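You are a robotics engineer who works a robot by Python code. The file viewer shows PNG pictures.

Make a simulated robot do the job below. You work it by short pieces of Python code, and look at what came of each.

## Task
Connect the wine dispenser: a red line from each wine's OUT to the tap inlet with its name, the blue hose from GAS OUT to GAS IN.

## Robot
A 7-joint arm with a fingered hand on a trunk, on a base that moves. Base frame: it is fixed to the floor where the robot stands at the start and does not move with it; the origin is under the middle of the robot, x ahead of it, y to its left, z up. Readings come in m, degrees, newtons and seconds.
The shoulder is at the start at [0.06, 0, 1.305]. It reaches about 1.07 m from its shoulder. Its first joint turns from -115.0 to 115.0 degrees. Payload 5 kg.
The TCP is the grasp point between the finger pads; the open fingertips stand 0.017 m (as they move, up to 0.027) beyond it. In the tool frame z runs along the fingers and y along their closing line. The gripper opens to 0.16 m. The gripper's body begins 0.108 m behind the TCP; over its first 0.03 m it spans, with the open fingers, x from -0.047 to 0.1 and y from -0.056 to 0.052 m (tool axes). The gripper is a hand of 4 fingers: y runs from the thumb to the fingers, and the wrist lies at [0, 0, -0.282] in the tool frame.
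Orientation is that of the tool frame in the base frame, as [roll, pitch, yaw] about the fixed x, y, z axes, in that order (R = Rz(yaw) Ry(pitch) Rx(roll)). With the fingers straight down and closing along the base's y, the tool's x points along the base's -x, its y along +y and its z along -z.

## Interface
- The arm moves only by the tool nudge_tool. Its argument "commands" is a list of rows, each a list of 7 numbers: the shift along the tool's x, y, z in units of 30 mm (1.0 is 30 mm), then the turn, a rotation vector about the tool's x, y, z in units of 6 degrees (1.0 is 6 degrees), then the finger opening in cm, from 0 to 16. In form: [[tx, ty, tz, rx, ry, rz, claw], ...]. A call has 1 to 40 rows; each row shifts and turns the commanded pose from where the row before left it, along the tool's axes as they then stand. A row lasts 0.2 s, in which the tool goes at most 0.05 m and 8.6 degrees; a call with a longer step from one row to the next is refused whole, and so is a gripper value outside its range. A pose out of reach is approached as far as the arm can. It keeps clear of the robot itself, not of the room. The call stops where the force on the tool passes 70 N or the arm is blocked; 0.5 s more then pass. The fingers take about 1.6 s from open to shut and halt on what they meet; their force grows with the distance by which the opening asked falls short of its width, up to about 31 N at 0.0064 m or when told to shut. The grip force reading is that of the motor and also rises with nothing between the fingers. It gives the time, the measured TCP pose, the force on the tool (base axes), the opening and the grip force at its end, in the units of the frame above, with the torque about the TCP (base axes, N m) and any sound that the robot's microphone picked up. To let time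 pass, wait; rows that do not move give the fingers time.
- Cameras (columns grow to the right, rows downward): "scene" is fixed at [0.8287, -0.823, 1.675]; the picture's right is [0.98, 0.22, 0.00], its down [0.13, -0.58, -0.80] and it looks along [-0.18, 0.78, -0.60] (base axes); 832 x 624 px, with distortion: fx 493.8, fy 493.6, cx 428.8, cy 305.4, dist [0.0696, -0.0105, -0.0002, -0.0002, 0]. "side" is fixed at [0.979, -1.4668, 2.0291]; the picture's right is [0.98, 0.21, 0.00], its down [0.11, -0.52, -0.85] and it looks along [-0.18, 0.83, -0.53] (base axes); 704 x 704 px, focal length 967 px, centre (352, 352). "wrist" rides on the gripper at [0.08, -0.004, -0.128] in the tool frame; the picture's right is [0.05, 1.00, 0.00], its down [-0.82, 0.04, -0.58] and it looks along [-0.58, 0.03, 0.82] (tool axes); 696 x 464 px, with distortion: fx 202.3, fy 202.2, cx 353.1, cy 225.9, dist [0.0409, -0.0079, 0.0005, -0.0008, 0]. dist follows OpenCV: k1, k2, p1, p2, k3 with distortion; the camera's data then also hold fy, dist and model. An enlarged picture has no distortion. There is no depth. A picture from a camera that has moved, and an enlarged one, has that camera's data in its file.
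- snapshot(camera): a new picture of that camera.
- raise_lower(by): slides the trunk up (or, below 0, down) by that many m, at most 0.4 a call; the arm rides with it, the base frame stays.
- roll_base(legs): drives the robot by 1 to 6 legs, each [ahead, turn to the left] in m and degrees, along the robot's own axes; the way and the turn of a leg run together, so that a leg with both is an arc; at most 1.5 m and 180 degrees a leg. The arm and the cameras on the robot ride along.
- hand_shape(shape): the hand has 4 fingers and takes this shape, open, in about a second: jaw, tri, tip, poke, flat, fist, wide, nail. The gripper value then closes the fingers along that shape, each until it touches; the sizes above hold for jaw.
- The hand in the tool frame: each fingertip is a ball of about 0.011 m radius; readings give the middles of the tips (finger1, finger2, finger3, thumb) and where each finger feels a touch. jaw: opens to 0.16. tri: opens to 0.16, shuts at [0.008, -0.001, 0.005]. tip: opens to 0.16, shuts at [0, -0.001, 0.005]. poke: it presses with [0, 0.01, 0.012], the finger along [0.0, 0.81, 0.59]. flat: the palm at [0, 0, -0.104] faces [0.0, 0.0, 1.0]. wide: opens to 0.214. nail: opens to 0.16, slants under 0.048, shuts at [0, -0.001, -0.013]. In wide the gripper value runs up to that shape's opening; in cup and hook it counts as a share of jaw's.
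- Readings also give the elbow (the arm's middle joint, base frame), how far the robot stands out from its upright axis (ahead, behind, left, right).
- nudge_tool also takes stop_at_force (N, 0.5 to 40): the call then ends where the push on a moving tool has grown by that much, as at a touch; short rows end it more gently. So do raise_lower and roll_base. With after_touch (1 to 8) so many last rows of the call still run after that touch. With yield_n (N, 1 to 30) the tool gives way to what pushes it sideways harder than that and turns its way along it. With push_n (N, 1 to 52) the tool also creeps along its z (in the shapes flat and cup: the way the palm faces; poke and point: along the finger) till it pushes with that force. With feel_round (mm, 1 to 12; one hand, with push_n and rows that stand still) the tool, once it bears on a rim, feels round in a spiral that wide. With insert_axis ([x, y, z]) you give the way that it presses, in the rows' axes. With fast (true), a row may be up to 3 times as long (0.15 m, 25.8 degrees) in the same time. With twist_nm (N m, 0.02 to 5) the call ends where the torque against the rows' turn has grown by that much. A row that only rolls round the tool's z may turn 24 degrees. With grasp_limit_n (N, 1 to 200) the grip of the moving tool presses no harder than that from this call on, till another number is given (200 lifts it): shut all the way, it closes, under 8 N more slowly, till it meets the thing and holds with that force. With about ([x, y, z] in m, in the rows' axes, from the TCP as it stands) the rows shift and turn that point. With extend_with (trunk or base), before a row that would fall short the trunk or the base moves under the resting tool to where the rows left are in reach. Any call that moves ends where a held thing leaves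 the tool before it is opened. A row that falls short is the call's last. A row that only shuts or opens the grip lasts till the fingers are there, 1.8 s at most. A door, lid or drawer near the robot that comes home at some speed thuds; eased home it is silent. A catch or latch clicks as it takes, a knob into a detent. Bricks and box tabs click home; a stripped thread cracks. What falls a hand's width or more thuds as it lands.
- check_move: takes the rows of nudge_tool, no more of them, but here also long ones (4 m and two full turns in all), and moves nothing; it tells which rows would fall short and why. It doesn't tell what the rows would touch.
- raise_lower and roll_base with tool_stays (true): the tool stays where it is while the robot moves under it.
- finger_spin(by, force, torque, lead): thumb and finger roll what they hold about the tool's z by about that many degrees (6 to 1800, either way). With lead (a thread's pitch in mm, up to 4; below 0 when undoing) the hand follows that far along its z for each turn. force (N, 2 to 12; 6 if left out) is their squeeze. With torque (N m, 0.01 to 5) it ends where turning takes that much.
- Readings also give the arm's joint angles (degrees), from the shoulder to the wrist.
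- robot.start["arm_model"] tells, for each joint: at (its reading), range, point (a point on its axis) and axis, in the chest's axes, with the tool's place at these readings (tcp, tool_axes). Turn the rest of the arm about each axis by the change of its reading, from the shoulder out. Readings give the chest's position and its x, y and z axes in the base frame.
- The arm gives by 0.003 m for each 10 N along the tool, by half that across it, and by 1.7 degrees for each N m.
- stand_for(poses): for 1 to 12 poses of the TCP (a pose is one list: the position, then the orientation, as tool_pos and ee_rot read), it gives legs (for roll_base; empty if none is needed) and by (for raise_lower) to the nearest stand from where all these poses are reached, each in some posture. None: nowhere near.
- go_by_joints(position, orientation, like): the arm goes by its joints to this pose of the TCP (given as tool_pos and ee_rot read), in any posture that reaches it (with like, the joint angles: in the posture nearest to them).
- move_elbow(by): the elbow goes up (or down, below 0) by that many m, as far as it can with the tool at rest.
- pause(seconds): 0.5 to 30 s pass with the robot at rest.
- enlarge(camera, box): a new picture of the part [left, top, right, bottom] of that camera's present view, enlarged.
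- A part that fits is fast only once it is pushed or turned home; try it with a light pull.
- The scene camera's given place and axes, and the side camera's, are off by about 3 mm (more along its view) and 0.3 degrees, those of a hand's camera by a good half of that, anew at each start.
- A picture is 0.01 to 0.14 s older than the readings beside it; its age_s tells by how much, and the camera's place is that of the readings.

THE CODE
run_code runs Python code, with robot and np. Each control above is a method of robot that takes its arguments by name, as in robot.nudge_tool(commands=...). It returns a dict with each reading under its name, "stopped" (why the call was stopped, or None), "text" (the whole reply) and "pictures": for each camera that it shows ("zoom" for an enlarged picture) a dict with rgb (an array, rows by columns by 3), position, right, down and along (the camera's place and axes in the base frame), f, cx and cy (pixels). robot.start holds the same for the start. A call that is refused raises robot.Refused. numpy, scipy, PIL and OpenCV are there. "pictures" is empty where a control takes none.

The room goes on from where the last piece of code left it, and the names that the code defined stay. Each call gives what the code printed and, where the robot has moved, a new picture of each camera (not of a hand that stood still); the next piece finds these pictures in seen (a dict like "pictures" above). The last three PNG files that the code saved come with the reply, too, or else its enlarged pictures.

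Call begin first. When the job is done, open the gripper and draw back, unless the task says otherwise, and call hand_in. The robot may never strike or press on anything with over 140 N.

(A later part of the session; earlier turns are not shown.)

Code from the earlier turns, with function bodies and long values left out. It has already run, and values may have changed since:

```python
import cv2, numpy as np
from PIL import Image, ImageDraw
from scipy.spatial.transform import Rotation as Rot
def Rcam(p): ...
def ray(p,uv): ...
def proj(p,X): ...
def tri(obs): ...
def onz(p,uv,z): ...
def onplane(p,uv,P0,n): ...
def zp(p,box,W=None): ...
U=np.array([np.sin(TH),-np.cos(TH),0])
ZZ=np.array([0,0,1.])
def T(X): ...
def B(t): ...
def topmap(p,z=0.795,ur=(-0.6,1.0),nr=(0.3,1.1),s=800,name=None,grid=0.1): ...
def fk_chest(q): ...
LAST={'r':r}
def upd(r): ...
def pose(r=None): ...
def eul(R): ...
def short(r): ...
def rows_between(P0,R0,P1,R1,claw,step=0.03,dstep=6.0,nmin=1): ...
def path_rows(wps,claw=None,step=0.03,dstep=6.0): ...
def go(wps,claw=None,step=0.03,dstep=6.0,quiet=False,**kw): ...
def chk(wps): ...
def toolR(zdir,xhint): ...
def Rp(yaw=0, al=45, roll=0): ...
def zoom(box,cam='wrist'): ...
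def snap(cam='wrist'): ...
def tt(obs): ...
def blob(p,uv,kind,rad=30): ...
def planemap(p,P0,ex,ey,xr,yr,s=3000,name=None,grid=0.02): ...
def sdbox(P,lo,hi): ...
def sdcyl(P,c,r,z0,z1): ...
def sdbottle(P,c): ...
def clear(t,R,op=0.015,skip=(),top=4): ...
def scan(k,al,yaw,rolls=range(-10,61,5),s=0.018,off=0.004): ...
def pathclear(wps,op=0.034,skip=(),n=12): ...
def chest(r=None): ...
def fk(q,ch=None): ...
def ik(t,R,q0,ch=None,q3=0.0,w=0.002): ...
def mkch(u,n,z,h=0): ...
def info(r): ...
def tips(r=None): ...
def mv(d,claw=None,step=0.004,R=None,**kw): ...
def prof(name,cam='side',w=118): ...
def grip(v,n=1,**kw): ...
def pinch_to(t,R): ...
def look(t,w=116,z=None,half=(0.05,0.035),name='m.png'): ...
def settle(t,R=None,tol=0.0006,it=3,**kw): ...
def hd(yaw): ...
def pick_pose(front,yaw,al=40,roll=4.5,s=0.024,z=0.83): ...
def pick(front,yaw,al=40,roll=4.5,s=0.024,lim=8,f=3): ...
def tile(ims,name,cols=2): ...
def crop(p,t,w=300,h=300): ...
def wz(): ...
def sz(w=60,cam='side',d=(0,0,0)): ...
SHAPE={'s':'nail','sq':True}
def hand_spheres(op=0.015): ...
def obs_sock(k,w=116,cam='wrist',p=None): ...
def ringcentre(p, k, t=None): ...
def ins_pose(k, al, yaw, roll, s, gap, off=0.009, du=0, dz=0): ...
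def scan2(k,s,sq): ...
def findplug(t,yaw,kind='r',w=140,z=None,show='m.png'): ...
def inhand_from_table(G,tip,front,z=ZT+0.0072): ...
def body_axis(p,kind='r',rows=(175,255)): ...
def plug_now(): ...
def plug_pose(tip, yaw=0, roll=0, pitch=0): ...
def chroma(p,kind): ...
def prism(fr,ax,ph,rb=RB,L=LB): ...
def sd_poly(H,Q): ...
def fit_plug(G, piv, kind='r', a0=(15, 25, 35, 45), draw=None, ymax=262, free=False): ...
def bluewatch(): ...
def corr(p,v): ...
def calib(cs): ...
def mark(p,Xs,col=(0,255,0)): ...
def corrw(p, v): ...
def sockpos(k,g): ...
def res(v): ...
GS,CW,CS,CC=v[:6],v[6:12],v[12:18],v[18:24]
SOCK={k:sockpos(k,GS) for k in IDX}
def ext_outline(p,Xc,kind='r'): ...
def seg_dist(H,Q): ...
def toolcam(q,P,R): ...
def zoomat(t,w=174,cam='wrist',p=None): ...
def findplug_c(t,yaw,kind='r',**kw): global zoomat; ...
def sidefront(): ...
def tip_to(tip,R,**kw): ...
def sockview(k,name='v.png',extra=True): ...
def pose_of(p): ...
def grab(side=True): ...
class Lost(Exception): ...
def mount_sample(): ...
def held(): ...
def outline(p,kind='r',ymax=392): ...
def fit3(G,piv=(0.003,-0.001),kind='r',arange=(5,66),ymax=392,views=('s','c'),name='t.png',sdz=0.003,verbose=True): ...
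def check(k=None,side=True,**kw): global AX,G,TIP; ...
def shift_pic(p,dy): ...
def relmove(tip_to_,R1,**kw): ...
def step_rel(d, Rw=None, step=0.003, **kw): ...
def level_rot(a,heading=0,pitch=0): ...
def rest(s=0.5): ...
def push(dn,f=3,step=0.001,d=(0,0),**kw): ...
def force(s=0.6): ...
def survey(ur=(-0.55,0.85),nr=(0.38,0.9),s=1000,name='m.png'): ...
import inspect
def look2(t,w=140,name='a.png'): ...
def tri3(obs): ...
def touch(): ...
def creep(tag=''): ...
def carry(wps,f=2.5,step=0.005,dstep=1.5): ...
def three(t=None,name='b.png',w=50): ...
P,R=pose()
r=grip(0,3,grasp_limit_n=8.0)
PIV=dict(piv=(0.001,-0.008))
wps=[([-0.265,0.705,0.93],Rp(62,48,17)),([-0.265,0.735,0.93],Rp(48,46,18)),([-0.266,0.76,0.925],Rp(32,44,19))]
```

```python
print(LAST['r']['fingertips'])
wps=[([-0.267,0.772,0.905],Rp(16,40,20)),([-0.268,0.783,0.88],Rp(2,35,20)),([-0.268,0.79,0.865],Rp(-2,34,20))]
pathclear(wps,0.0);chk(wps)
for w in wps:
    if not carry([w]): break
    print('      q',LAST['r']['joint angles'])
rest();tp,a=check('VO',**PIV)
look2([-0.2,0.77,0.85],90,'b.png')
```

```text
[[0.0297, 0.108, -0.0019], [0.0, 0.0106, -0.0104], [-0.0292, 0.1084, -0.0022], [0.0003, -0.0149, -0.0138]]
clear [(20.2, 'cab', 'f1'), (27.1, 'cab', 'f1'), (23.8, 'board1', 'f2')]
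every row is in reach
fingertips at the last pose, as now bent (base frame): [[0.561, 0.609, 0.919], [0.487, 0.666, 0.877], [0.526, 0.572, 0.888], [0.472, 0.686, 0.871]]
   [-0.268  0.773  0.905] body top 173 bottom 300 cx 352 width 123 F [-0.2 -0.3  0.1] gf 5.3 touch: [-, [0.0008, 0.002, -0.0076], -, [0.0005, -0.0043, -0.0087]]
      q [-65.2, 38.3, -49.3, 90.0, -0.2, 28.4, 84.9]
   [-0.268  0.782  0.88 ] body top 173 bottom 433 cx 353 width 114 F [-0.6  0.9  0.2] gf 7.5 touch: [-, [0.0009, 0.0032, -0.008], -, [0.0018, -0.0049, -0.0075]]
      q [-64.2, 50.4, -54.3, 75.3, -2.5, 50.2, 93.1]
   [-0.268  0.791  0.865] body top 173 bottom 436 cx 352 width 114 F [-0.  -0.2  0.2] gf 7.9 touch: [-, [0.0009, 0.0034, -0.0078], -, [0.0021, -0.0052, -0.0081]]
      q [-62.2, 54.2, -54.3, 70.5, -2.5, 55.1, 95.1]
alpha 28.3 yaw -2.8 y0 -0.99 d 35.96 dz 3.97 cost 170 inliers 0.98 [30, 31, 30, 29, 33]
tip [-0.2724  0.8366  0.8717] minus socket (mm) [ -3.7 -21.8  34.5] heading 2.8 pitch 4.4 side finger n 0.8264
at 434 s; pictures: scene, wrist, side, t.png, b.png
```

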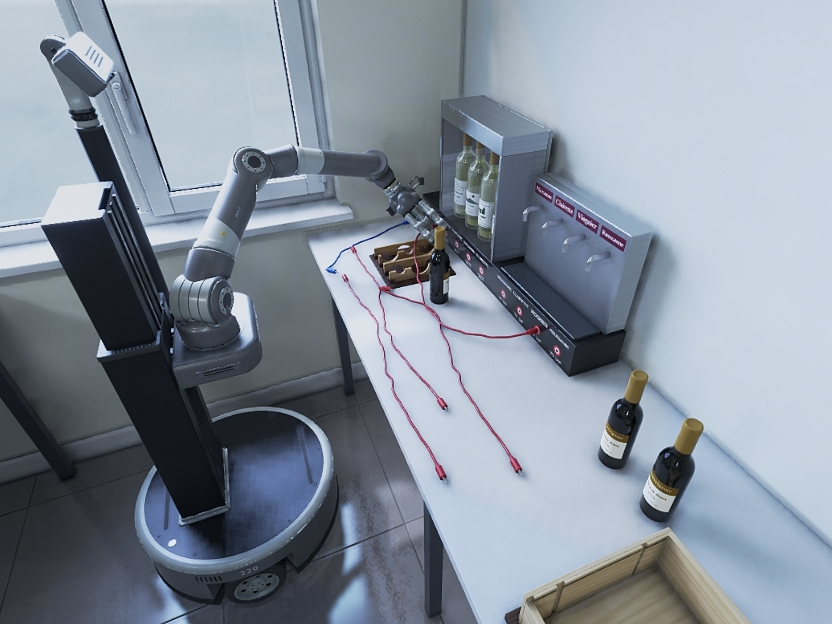

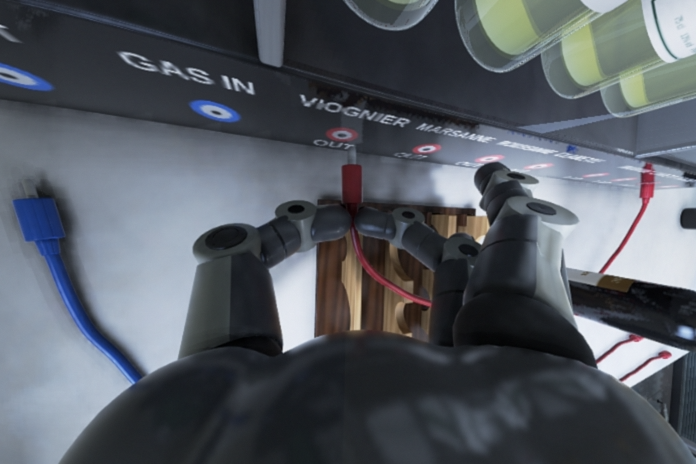

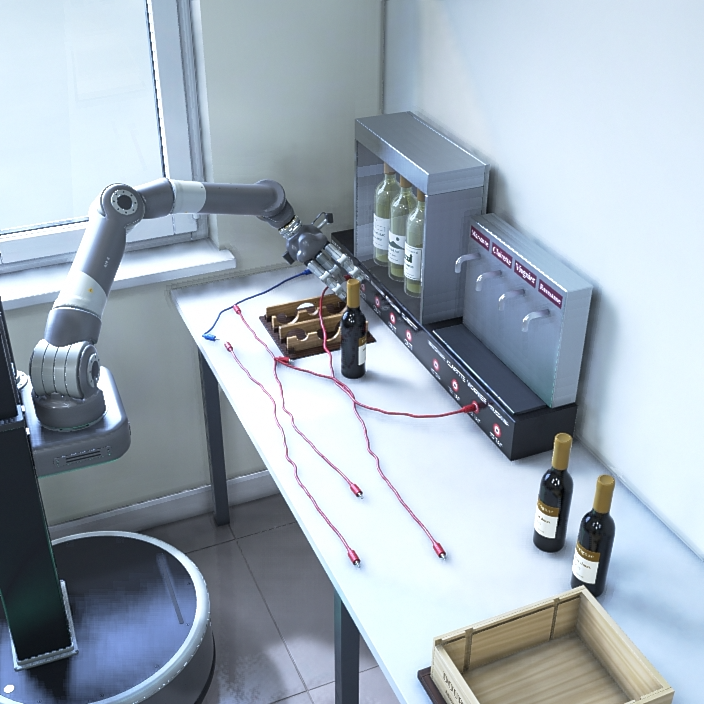

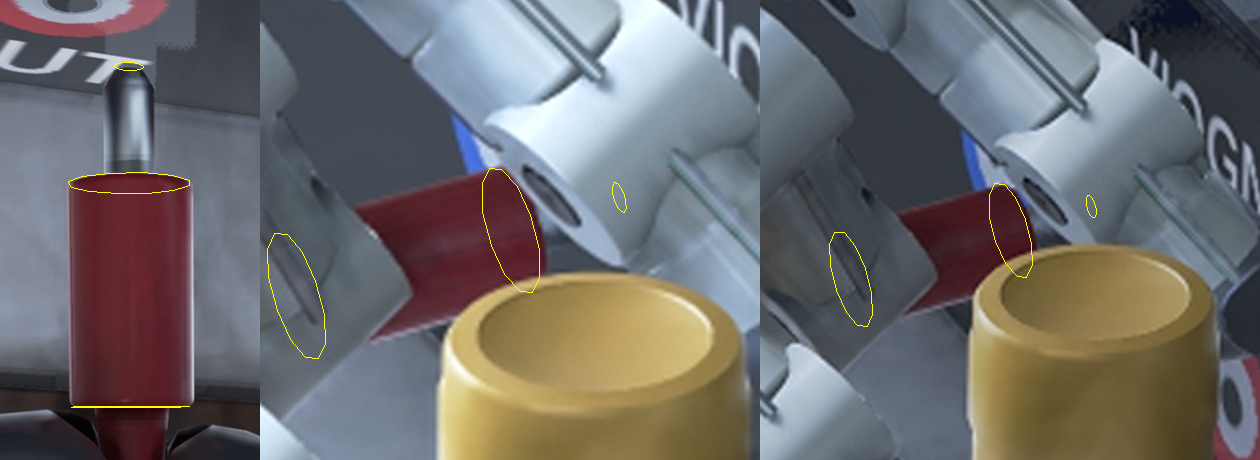

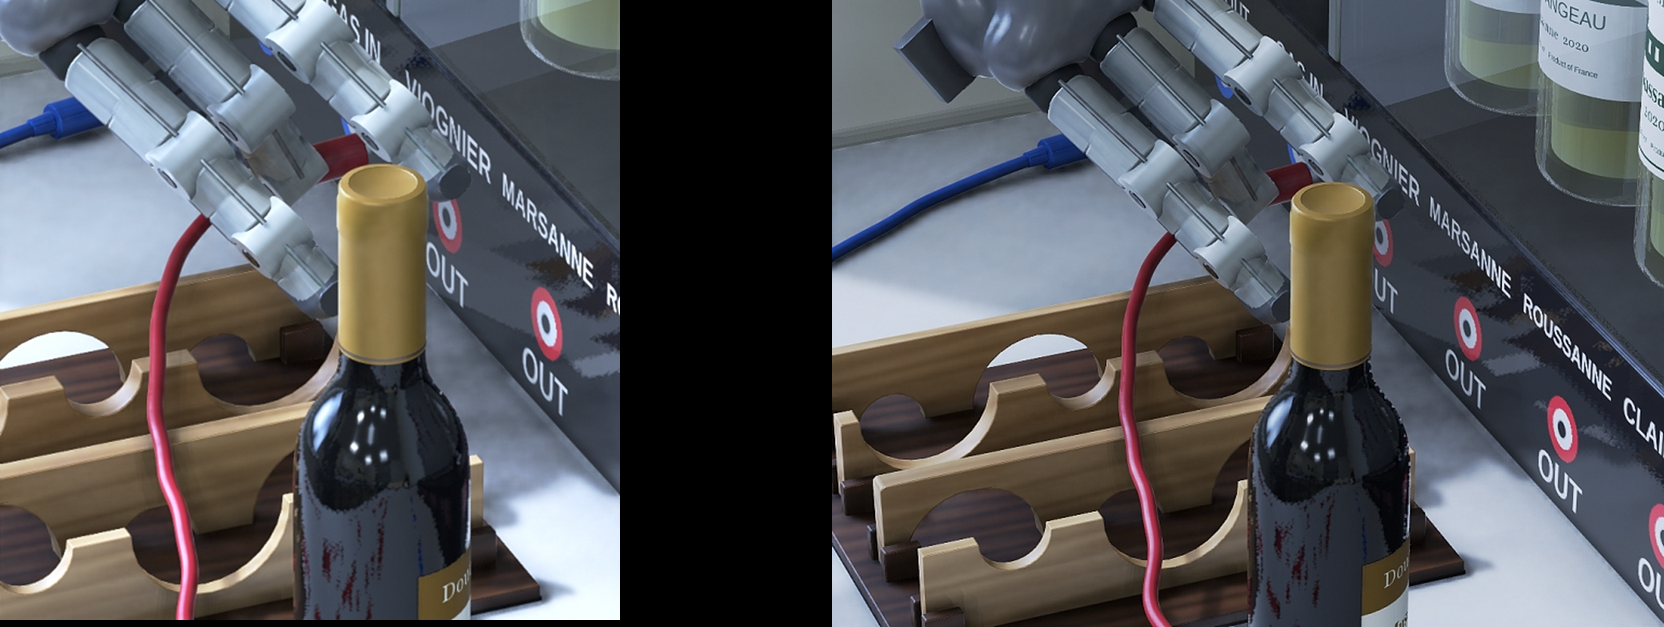

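```python
print(LAST['r']['fingertips'])
for roll in (10,15,20,25,30):
  for gap in (-0.006,0.0,0.005,0.0133):
    t,R=plug_pose(SOCK['VO']+[0,gap,0],0,roll,0)
    print(roll,gap,t,clear(t,R,0.002,top=3))
pw=sockview('VO')
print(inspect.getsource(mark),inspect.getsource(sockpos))
```

```text
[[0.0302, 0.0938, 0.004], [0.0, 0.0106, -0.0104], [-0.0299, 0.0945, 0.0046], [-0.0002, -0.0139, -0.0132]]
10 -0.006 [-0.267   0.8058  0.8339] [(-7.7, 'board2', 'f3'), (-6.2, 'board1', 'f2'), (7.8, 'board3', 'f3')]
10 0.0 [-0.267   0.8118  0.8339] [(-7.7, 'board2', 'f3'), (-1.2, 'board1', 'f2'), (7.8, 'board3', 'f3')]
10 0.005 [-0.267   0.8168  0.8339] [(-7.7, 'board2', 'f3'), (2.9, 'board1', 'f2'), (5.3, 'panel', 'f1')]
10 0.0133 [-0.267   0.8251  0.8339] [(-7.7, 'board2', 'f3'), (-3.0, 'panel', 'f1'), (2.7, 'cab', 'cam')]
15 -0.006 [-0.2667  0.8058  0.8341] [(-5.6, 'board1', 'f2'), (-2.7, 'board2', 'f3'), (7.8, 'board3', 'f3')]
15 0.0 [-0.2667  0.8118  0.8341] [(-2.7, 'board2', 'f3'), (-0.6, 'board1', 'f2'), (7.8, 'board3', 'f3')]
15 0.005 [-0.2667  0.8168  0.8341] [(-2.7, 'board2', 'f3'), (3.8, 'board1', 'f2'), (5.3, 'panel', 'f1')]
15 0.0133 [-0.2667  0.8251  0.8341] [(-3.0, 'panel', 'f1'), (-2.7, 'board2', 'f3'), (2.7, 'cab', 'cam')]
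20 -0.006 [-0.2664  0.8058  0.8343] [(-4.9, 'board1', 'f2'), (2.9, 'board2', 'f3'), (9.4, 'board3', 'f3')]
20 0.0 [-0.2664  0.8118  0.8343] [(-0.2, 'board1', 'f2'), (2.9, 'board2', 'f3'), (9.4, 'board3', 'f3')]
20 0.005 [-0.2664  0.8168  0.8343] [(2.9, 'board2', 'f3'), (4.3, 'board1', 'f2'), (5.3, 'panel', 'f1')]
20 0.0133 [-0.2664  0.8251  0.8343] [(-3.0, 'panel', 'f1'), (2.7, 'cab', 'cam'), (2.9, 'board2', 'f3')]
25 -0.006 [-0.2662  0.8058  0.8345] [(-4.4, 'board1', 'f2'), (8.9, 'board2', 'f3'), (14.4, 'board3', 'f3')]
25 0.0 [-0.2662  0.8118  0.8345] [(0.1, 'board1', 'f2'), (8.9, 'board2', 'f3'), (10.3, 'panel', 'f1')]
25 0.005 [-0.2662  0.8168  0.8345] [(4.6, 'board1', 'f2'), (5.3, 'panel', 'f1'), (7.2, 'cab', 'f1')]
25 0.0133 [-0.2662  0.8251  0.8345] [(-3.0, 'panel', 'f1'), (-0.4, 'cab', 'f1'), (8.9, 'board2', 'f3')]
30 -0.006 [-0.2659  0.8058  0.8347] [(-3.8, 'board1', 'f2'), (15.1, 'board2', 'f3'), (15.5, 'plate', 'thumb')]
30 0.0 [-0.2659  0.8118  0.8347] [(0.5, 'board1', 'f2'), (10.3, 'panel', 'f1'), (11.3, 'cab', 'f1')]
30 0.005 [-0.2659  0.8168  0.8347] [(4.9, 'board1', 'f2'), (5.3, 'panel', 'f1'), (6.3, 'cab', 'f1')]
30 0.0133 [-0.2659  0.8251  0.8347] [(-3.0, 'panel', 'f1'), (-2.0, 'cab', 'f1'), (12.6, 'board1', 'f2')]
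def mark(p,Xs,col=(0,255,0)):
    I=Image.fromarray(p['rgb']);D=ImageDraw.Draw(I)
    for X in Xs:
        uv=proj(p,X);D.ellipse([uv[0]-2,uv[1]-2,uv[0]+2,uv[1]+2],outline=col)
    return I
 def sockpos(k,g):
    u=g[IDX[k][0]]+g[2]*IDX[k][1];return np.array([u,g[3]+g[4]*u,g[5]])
at 434 s; pictures: v.png
```

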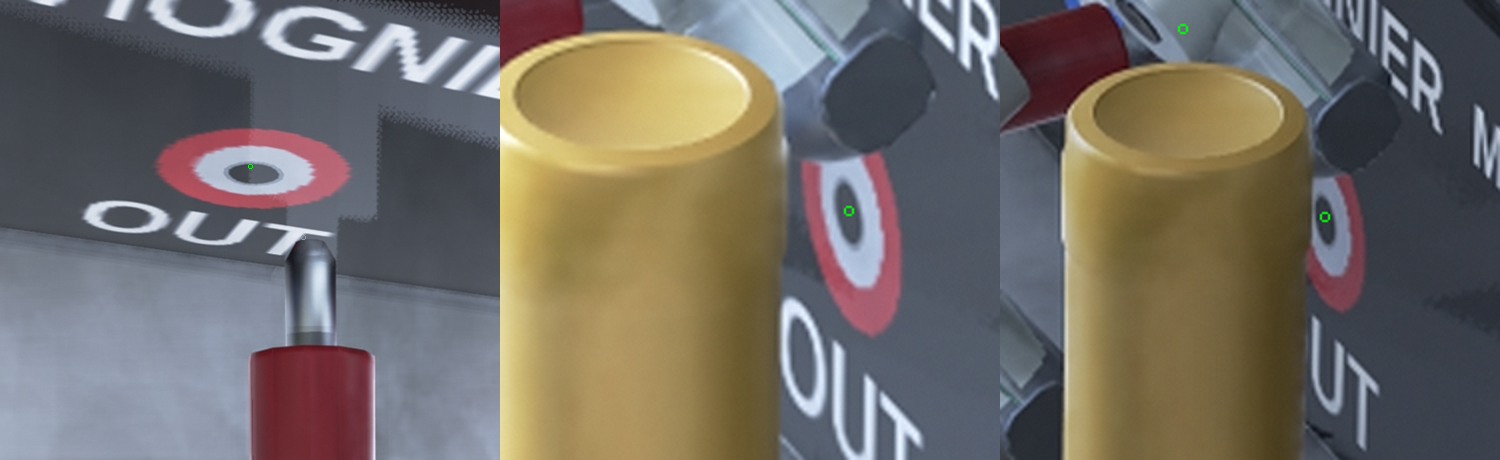

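```python
t,R=plug_pose(SOCK['VO']+[0,-0.005,0.012],0,23,0)
print(clear(t,R,0.002));P0,R0=pose()
wps=[(t+[0,-0.002,0.012],R),(t,R)];pathclear(wps,0.002)
carry(wps,f=1.5,step=0.003);rest()
tp,a=check('VO',**PIV);pw=sockview('VO');info(LAST['r'])
```

```text
[(6.9, 'board1', 'f2'), (15.3, 'panel', 'f1'), (16.3, 'cab', 'f1'), (17.7, 'board2', 'f3')]
clear [(18.3, 'cab', 'f1'), (6.9, 'board1', 'f2')]
   [-0.264  0.804  0.859] body top 173 bottom 406 cx 353 width 113 F [-0.2  0.1 -1.3] gf 7.9 touch: [-, [0.0011, 0.003, -0.0072], -, [0.0024, -0.0051, -0.0078]]
   [-0.267  0.807  0.846] body top 172 bottom 405 cx 352 width 114 F [-0.1 -0.1  0. ] gf 8.3 touch: [-, [0.0005, 0.0023, -0.0075], -, [0.003, -0.0047, -0.0082]]
alpha 27.1 yaw -2.3 y0 -1.31 d 36.20 dz 5.75 cost 90 inliers 0.89 [28, 29, 30, 34, 34]
tip [-0.2681  0.8555  0.8498] minus socket (mm) [ 0.6 -3.  12.6] heading -0.1 pitch 1.5 side finger n 0.8417
   elbow [-0.2649  0.2952  1.1166] chest [-0.0007  0.0082  0.9463] head [0.0054, 0.0041, 33.9]
at 438 s; pictures: scene, wrist, side, t.png, v.png
```

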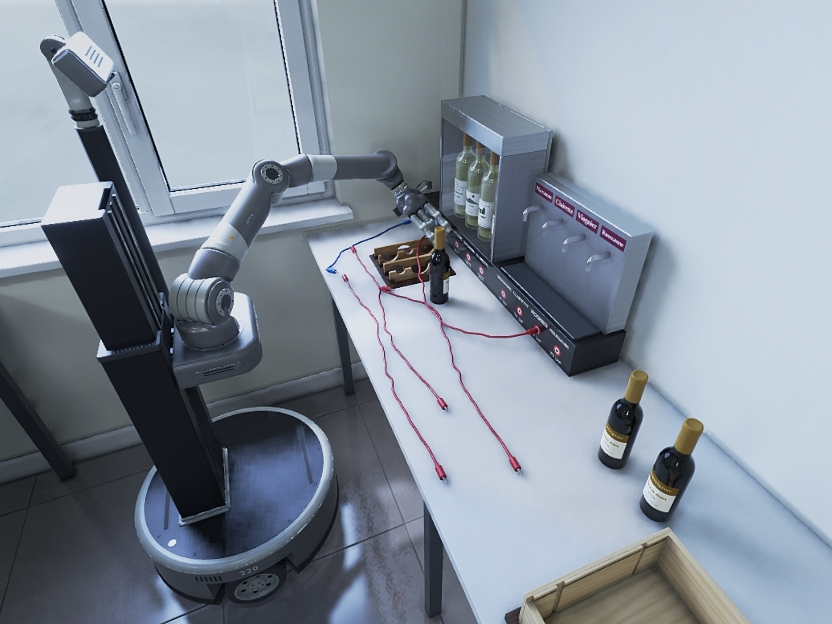

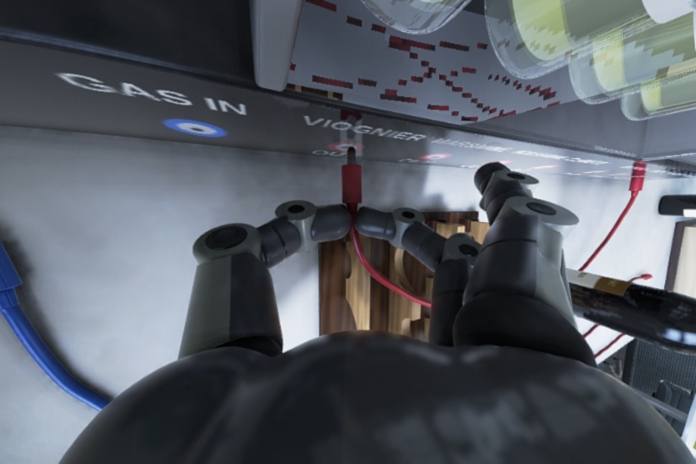

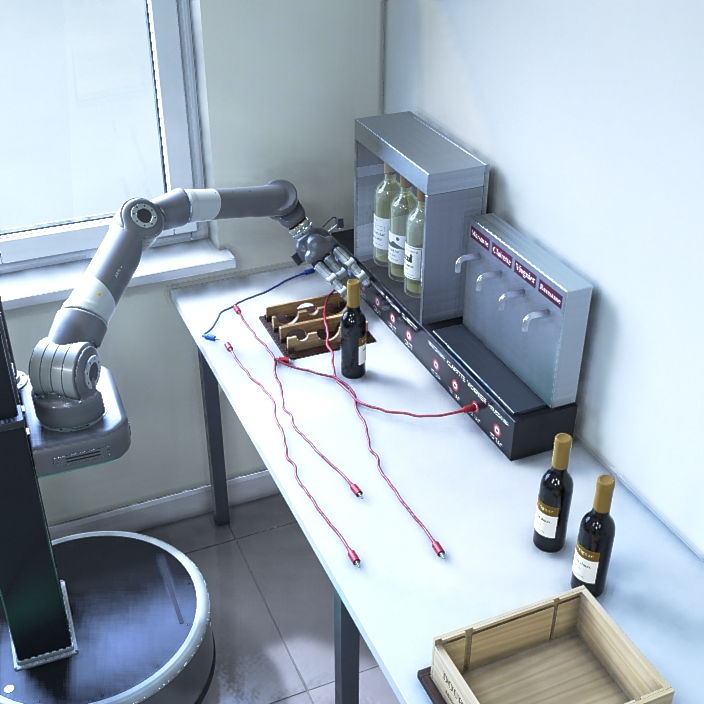

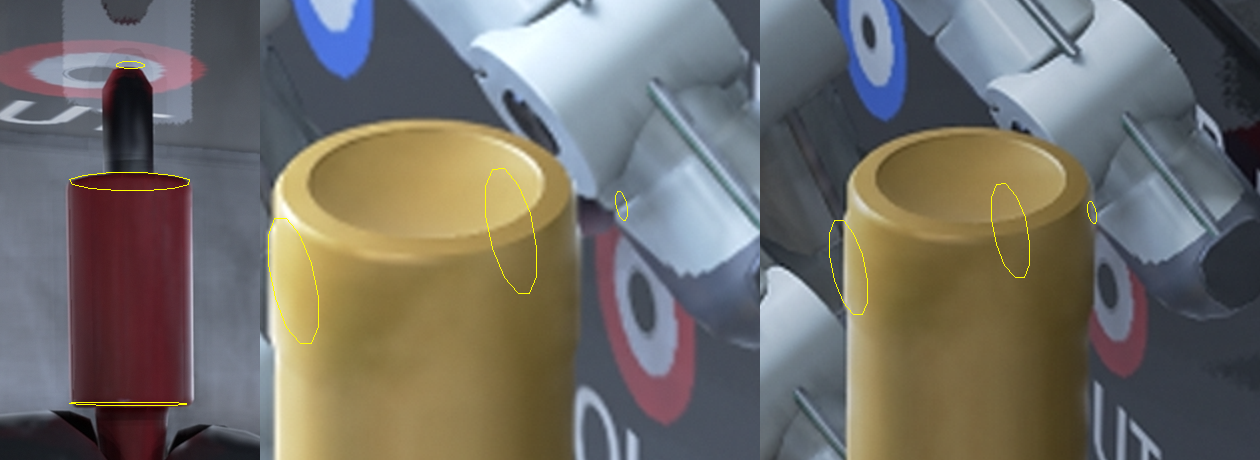

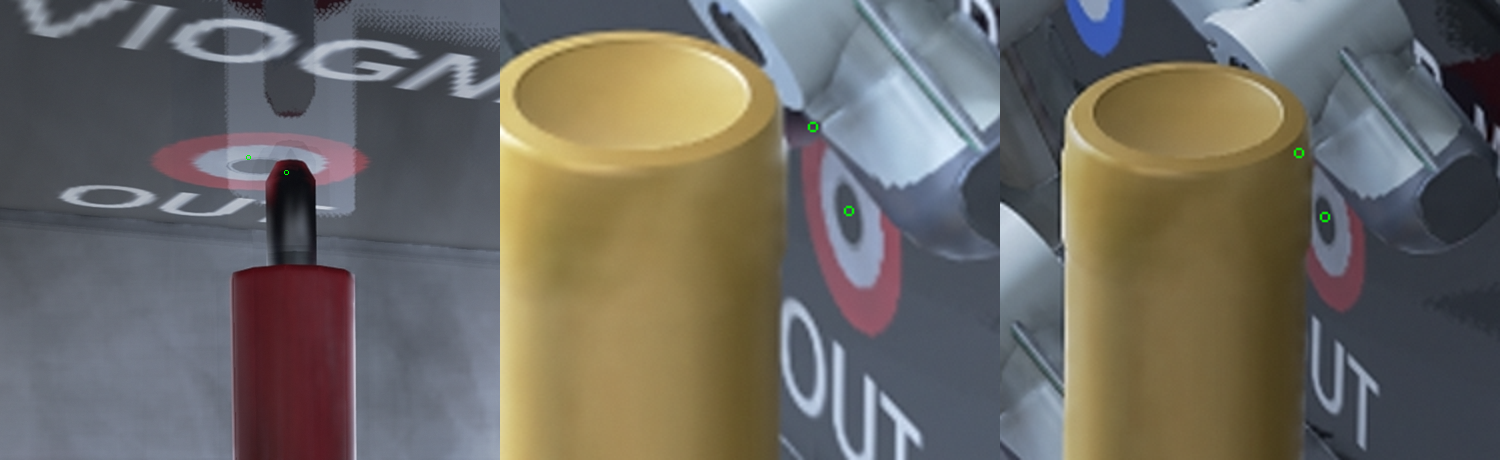

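```python
r=step_rel([0,-0.0005,-0.007],step=0.001,stop_at_force=1.5)
if not r['stopped']:
    r=mv([0,0,-0.0052],step=0.001,stop_at_force=1.5)
force()
def sv(k,name='v.png'):
    a=zoomat(SOCK[k]+[0,-0.008,0],116);b=zoomat(SOCK[k]+[0,-0.005,0],60,'side');c=zoomat(SOCK[k]+[0,-0.005,0],70,'scene')
    ims=[]
    for q,C,w in ((a,CW,115),(b,CS,80),(c,CC,80)):
        q=corrw(q,C) if C is CW else corr(q,C);c0=proj(q,B(SOCK[k]+[0,-0.006,0]))
        I=Image.fromarray(q['rgb']).crop((int(c0[0]-w),int(c0[1]-w),int(c0[0]+w),int(c0[1]+w))).resize((500,500),Image.BICUBIC)
        I=Image.fromarray((255*(np.array(I)/255.)**0.65).astype(np.uint8));ims.append(I)
    tile(ims,name,3)
sv('VO');print(plug_now()[0]-SOCK['VO'])
```

```text
t 440.0 stop: None | T [-0.2671  0.8058  0.8402] z [ 0.3672  0.4755 -0.7994] x [-0.1454  0.8783  0.4555] | F [ 1.7 -0.2  0.9] open 0.0008 gf 8.3 q [-56.6, 61.1, -53.2, 58.3, -5.3, 67.2, 92.5]
    touch: [-, [0.0009, 0.0029, -0.0074], -, [0.0023, -0.0048, -0.0066]]
t 441.9 stop: stopped in row 6: the force on the tool changed by as much as was asked; the commanded pose now lies on the row's line, as far along as the tool got | T [-0.266   0.8068  0.8355] z [ 0.3674  0.4741 -0.8001] x [-0.1455  0.879   0.454 ] | F [-0.   0.3  1.5] open 0.0009 gf 7.9 q [-56.7, 61.4, -53.1, 58.6, -5.1, 66.6, 92.8]
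    touch: [-, [-0.0006, 0.0052, -0.0081], -, [0.0038, -0.0052, -0.0073]] | stopped in row 6: the force on the tool changed by as much as was asked; the commanded pose now lies on the row's line, as far along as the tool got
   at [-0.266   0.8067  0.8355] mean F [0.5 0.9 1. ] torque [-0.05 -0.    0.04] gf 7.9 ['touch: [-, [-0.0012, 0.0049, -0.0083], -, [0.0036, -0.0047, -0.0072]]']
[ 0.0006 -0.0048  0.0007]
at 443 s; pictures: scene, wrist, side, v.png
```

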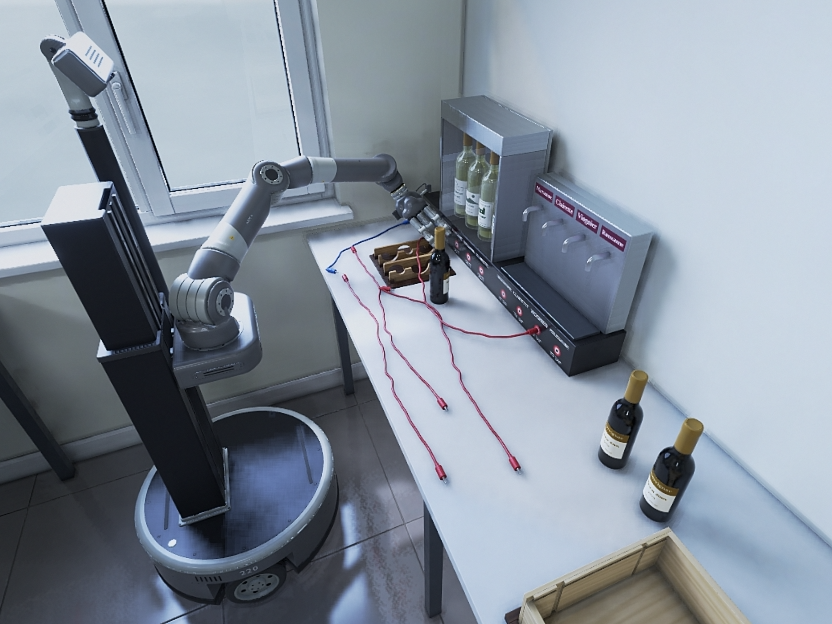

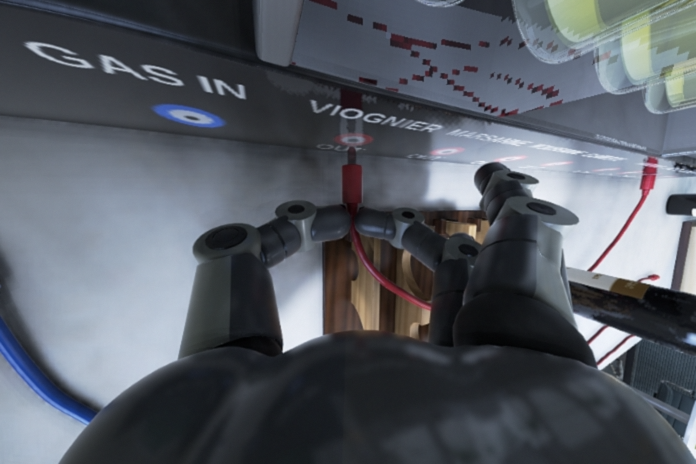

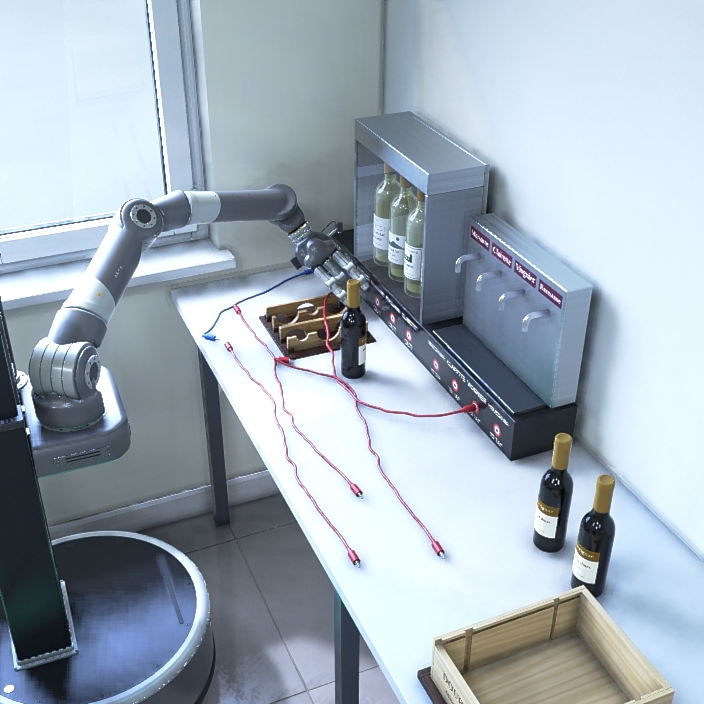

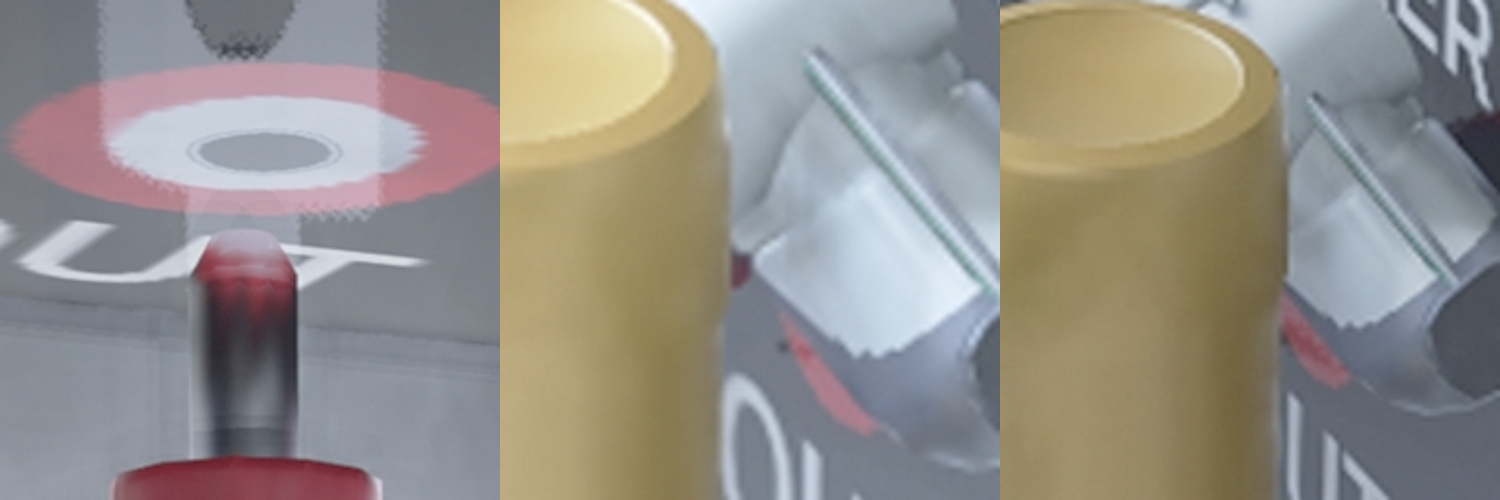

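```python
push(0.0032,2,step=0.0008,d=(0.001,0.0006));force();sv('VO');print(plug_now()[0]-SOCK['VO'])
```

```text
t 444.2 stop: None | T [-0.2654  0.8091  0.8367] z [ 0.3637  0.4782 -0.7994] x [-0.1483  0.877   0.4571] | F [0.8 0.1 0.2] open 0.0009 gf 7.7 q [-56.1, 61.5, -53.0, 57.9, -5.1, 67.0, 92.5]
    touch: [-, [0.001, 0.0026, -0.0083], -, [0.0031, -0.0053, -0.0068]]
   at [-0.2653  0.8092  0.8367] mean F [ 0.4 -0.1  0.2] torque [-0.02  0.    0.01] gf 8.0 ['touch: [-, [0.001, 0.0038, -0.0073], -, [0.003, -0.0045, -0.0069]]']
[ 0.0013 -0.0023  0.0019]
at 445 s; pictures: scene, wrist, side, v.png
```

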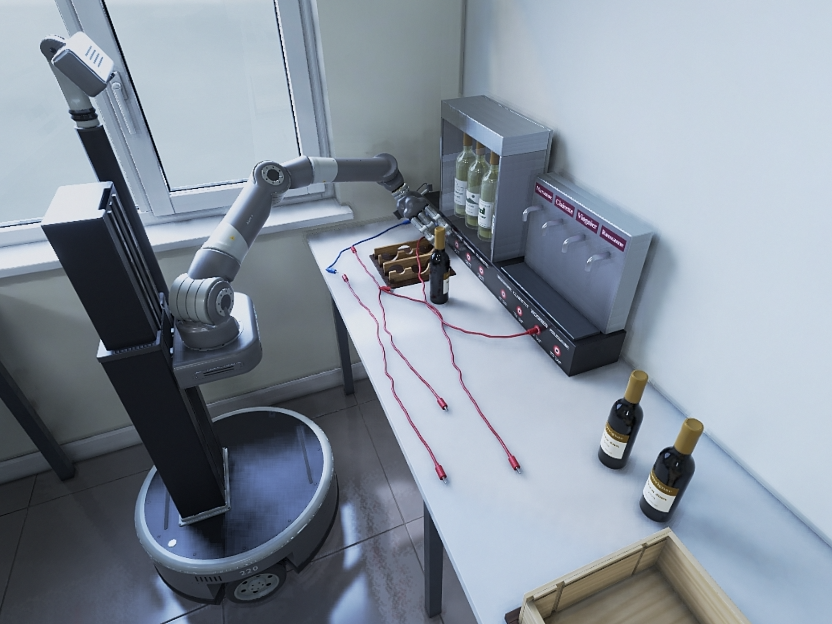

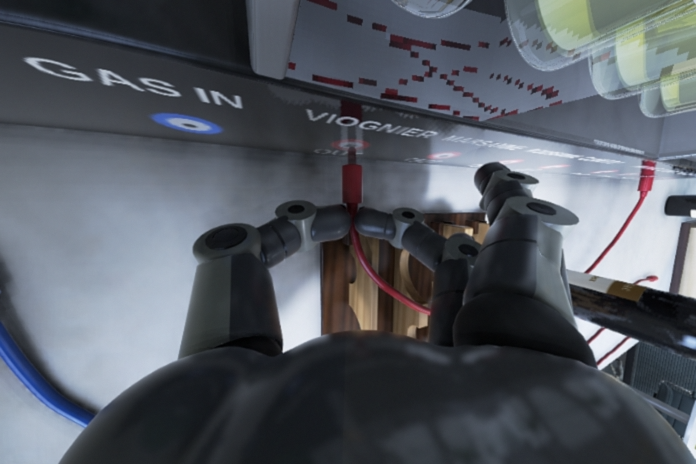

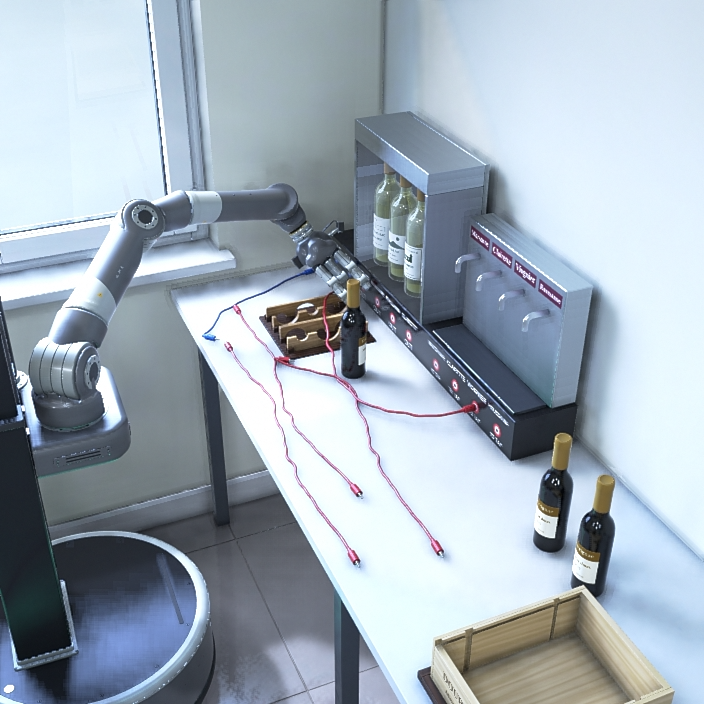

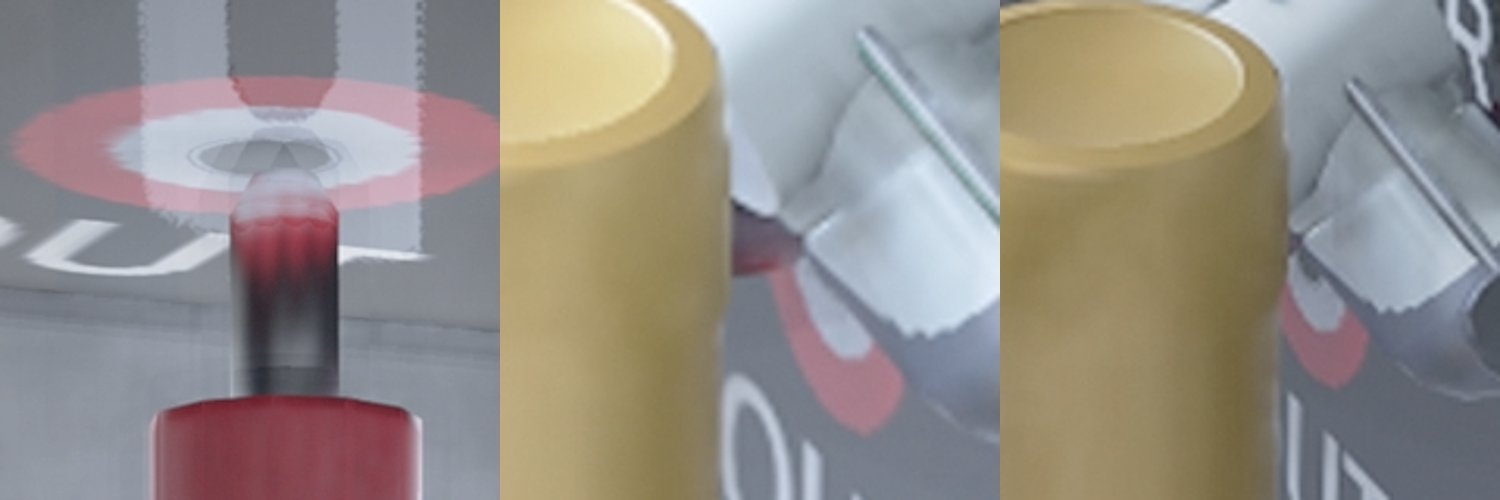

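```python
push(0.0005,2,step=0.0008,d=(-0.0008,-0.0008))
push(0.008,2.5,step=0.0008);force();sv('VO');print(plug_now()[0]-SOCK['VO'])
Image.fromarray(wz()['rgb']).save('a.png')
```

```text
t 445.5 stop: None | T [-0.266   0.8091  0.8355] z [ 0.3637  0.4782 -0.7994] x [-0.1483  0.877   0.4571] | F [-0.5 -0.5  0.7] open 0.0009 gf 8.2 q [-56.1, 61.6, -53.0, 57.9, -5.1, 66.9, 92.6]
    touch: [-, [0.0008, 0.0028, -0.0074], -, [0.0034, -0.0047, -0.0068]]
t 447.3 stop: stopped in row 7: the force on the tool changed by as much as was asked; the commanded pose now lies on the row's line, as far along as the tool got | T [-0.2678  0.8139  0.8353] z [ 0.3637  0.4782 -0.7994] x [-0.1483  0.877   0.4571] | F [ 0.2 -0.4 -0.3] open 0.0009 gf 8.0 q [-55.3, 62.2, -52.8, 56.3, -5.2, 67.6, 92.3]
    touch: [-, [0.0007, 0.0034, -0.0072], -, [0.004, -0.005, -0.0057]] | stopped in row 7: the force on the tool changed by as much as was asked; the commanded pose now lies on the row's line, as far along as the tool got
   at [-0.2677  0.8139  0.8353] mean F [-0.  -0.2  0.6] torque [-0.04  0.    0.05] gf 7.9 ['touch: [-, [0.0009, 0.0027, -0.008], -, [0.0041, -0.0047, -0.0064]]']
[-0.0012  0.0024  0.0005]
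at 448 s; pictures: scene, wrist, side, v.png, a.png
```

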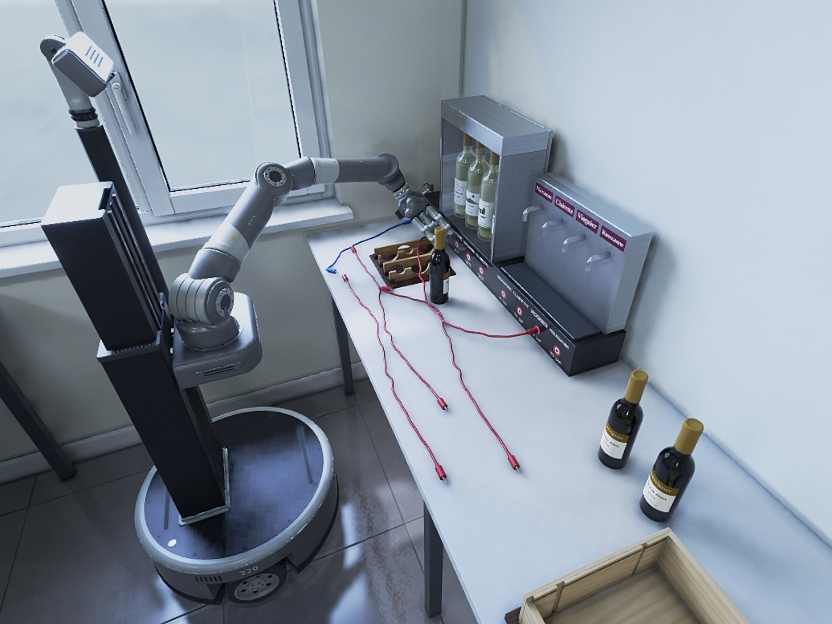

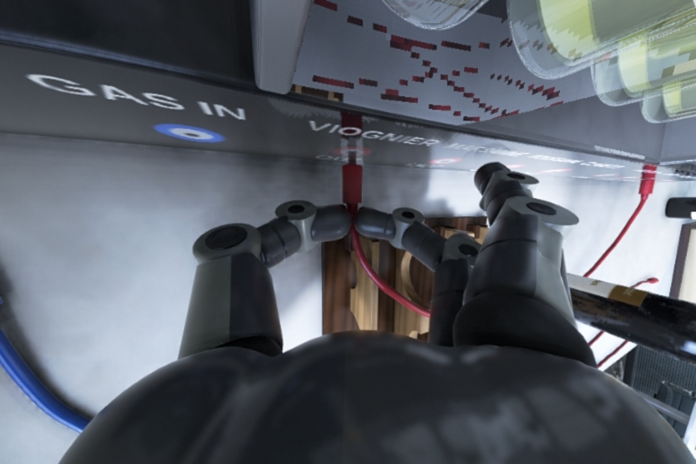

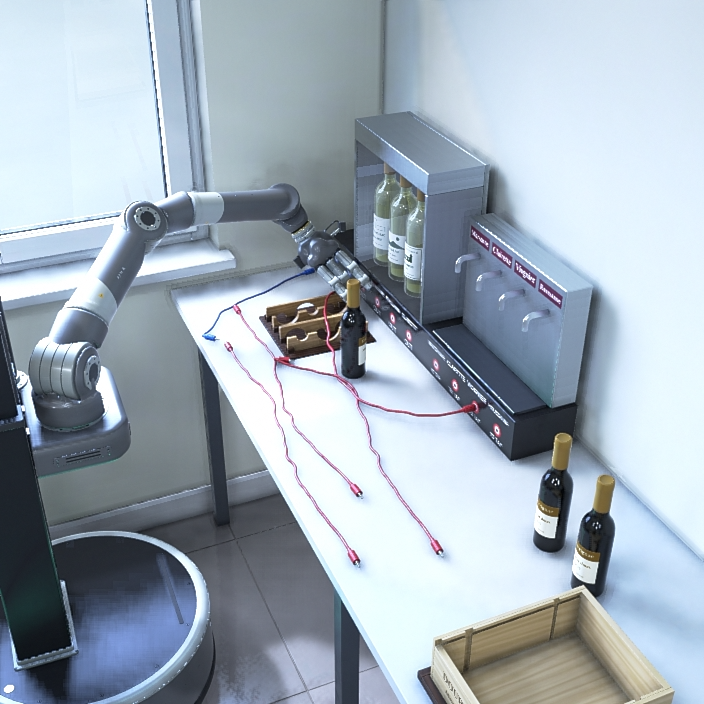

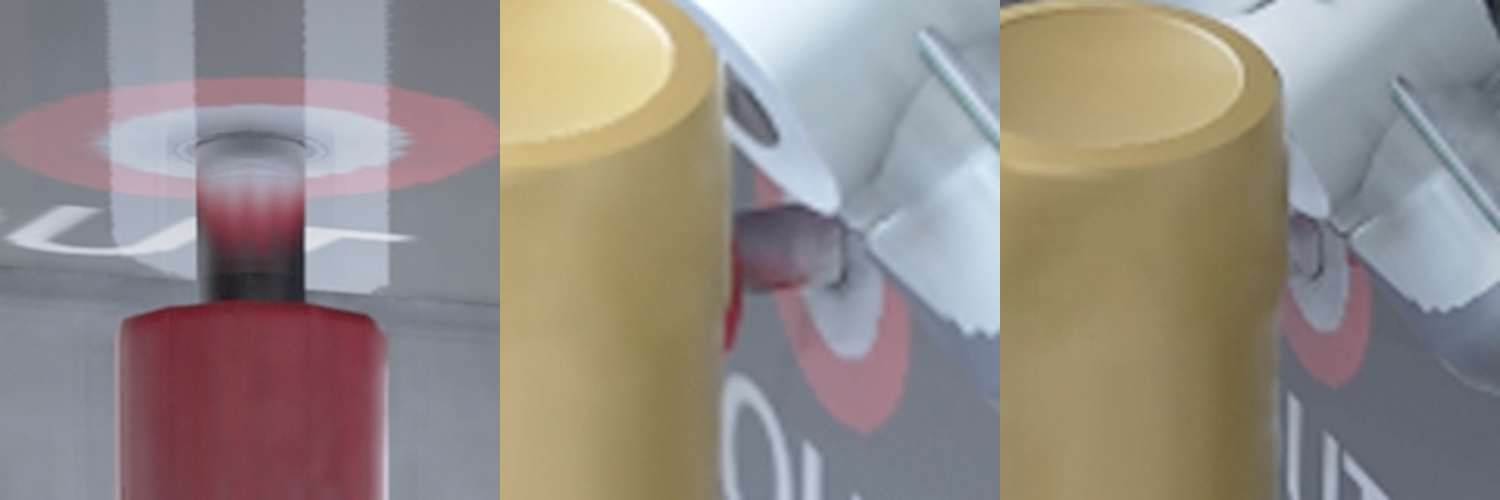

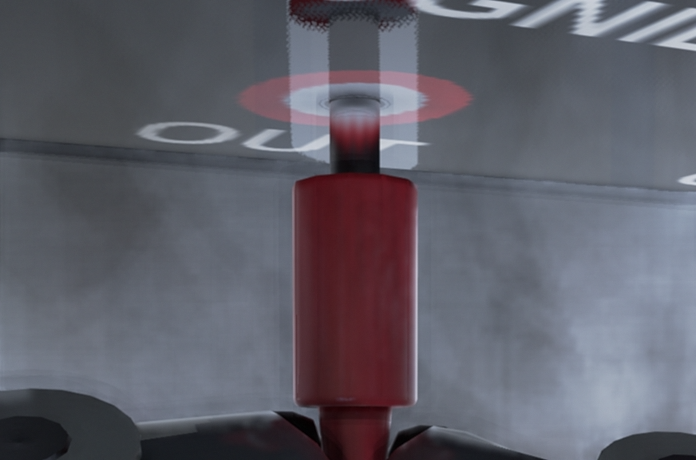

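```python
def turn_about(pt,dal=0,dyaw=0,d=(0,0,0),**kw):
    # turn the hand about a tool point: dal leans it back (nose up), dyaw to the left
    P,R=pose();Rw=Rot.from_rotvec(ZZ*np.radians(dyaw)).as_matrix()@Rot.from_rotvec(U*np.radians(dal)).as_matrix()
    R1=Rw@R;P1=P+R@np.array(pt)+B(np.array(d,float))-R1@np.array(pt)
    return go([(T(P1),R1)],step=0.001,dstep=0.7,**kw)
def snapped(r): return 'snap' in r['text']
def home(k,n=6,f=9,step=0.0025,fmax=20):
    for i in range(n):
        r=push(step,f,step=0.0007);s=snapped(r);F=force();s=s or snapped(LAST['r'])
        if s: print('SNAP');return True
        if np.linalg.norm(F)>fmax: print('force high');return False
    return False
push(0.002,4,step=0.0007);force()
turn_about([0.001,-0.0015,-0.007],3,-1.5,stop_at_force=4);force()
ok=home('VO',3)
sv('VO');Image.fromarray(wz()['rgb']).save('a.png')
```

```text
t 449.0 stop: None | T [-0.267   0.8141  0.8355] z [ 0.3637  0.4782 -0.7994] x [-0.1483  0.877   0.4571] | F [-0.4 -2.3  0.5] open 0.0009 gf 8.1 q [-55.1, 62.3, -52.8, 56.0, -5.2, 67.9, 92.2]
    touch: [-, [0.001, 0.0034, -0.0079], -, [0.004, -0.0051, -0.0062]]
   at [-0.2669  0.8141  0.8355] mean F [-0.1 -2.8  0.4] torque [0.01 0.03 0.05] gf 8.4 ['touch: [-, [0.001, 0.0033, -0.0094], -, [0.0046, -0.005, -0.0061]]']
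t 451.1 stop: None | T [-0.2649  0.8139  0.8344] z [ 0.3776  0.5077 -0.7744] x [-0.1265  0.8567  0.5   ] | F [-0.6 -2.   0.5] open 0.0011 gf 7.9 q [-57.2, 62.4, -54.4, 58.9, -4.7, 64.1, 96.4]
    touch: [-, [0.0007, 0.003, -0.0082], -, [0.006, -0.0049, -0.0041]]
   at [-0.2649  0.8139  0.8346] mean F [-1.2 -2.1  0. ] torque [-0.02 -0.05  0.07] gf 7.9 ['touch: [-, [0.0008, 0.0028, -0.0079], -, [0.0071, -0.0048, -0.0042]]']
t 452.6 stop: None | T [-0.2665  0.8156  0.8342] z [ 0.3776  0.5077 -0.7744] x [-0.1265  0.8567  0.5   ] | F [-0.1 -4.   0.3] open 0.0012 gf 8.3 q [-57.0, 62.5, -54.3, 58.5, -4.7, 64.3, 96.3]
    touch: [-, [0.0012, 0.0033, -0.0098], -, [0.0051, -0.0045, -0.0036]]
   at [-0.2665  0.8156  0.8342] mean F [-0.8 -3.7  0.1] torque [-0.04 -0.01  0.06] gf 7.8 ['touch: [-, [0.0006, 0.0035, -0.0087], -, [0.0052, -0.0044, -0.0038]]']
t 454.3 stop: None | T [-0.2659  0.8182  0.8359] z [ 0.3776  0.5077 -0.7744] x [-0.1265  0.8567  0.5   ] | F [-0.1 -5.5 -0.1] open 0.0014 gf 7.7 q [-56.6, 62.8, -54.3, 57.6, -4.8, 64.8, 96.2]
    touch: [-, [0.0009, 0.0026, -0.0094], -, [0.005, -0.0051, -0.0051]]
   at [-0.2676  0.8178  0.8354] mean F [-0.  -5.7 -0.8] torque [-0.03 -0.01  0.1 ] gf 8.0 ['touch: [-, [0.0002, 0.0036, -0.0088], -, [0.0063, -0.0049, -0.0039]]']
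t 455.8 stop: None | T [-0.2682  0.8184  0.8341] z [ 0.3776  0.5077 -0.7744] x [-0.1265  0.8567  0.5   ] | F [-1.1 -8.9  0.5] open 0.0012 gf 7.9 q [-56.4, 63.0, -54.2, 57.2, -4.8, 65.0, 96.2]
    touch: [-, [0.0005, 0.003, -0.009], -, [0.005, -0.0047, -0.0051]]
   at [-0.2682  0.8185  0.834 ] mean F [-0.2 -8.4 -0.4] torque [-0.01 -0.03  0.07] gf 8.2 ['touch: [-, [0.0004, 0.0026, -0.009], -, [0.0043, -0.0052, -0.0045]]']
at 456 s; pictures: scene, wrist, side, v.png, a.png
```

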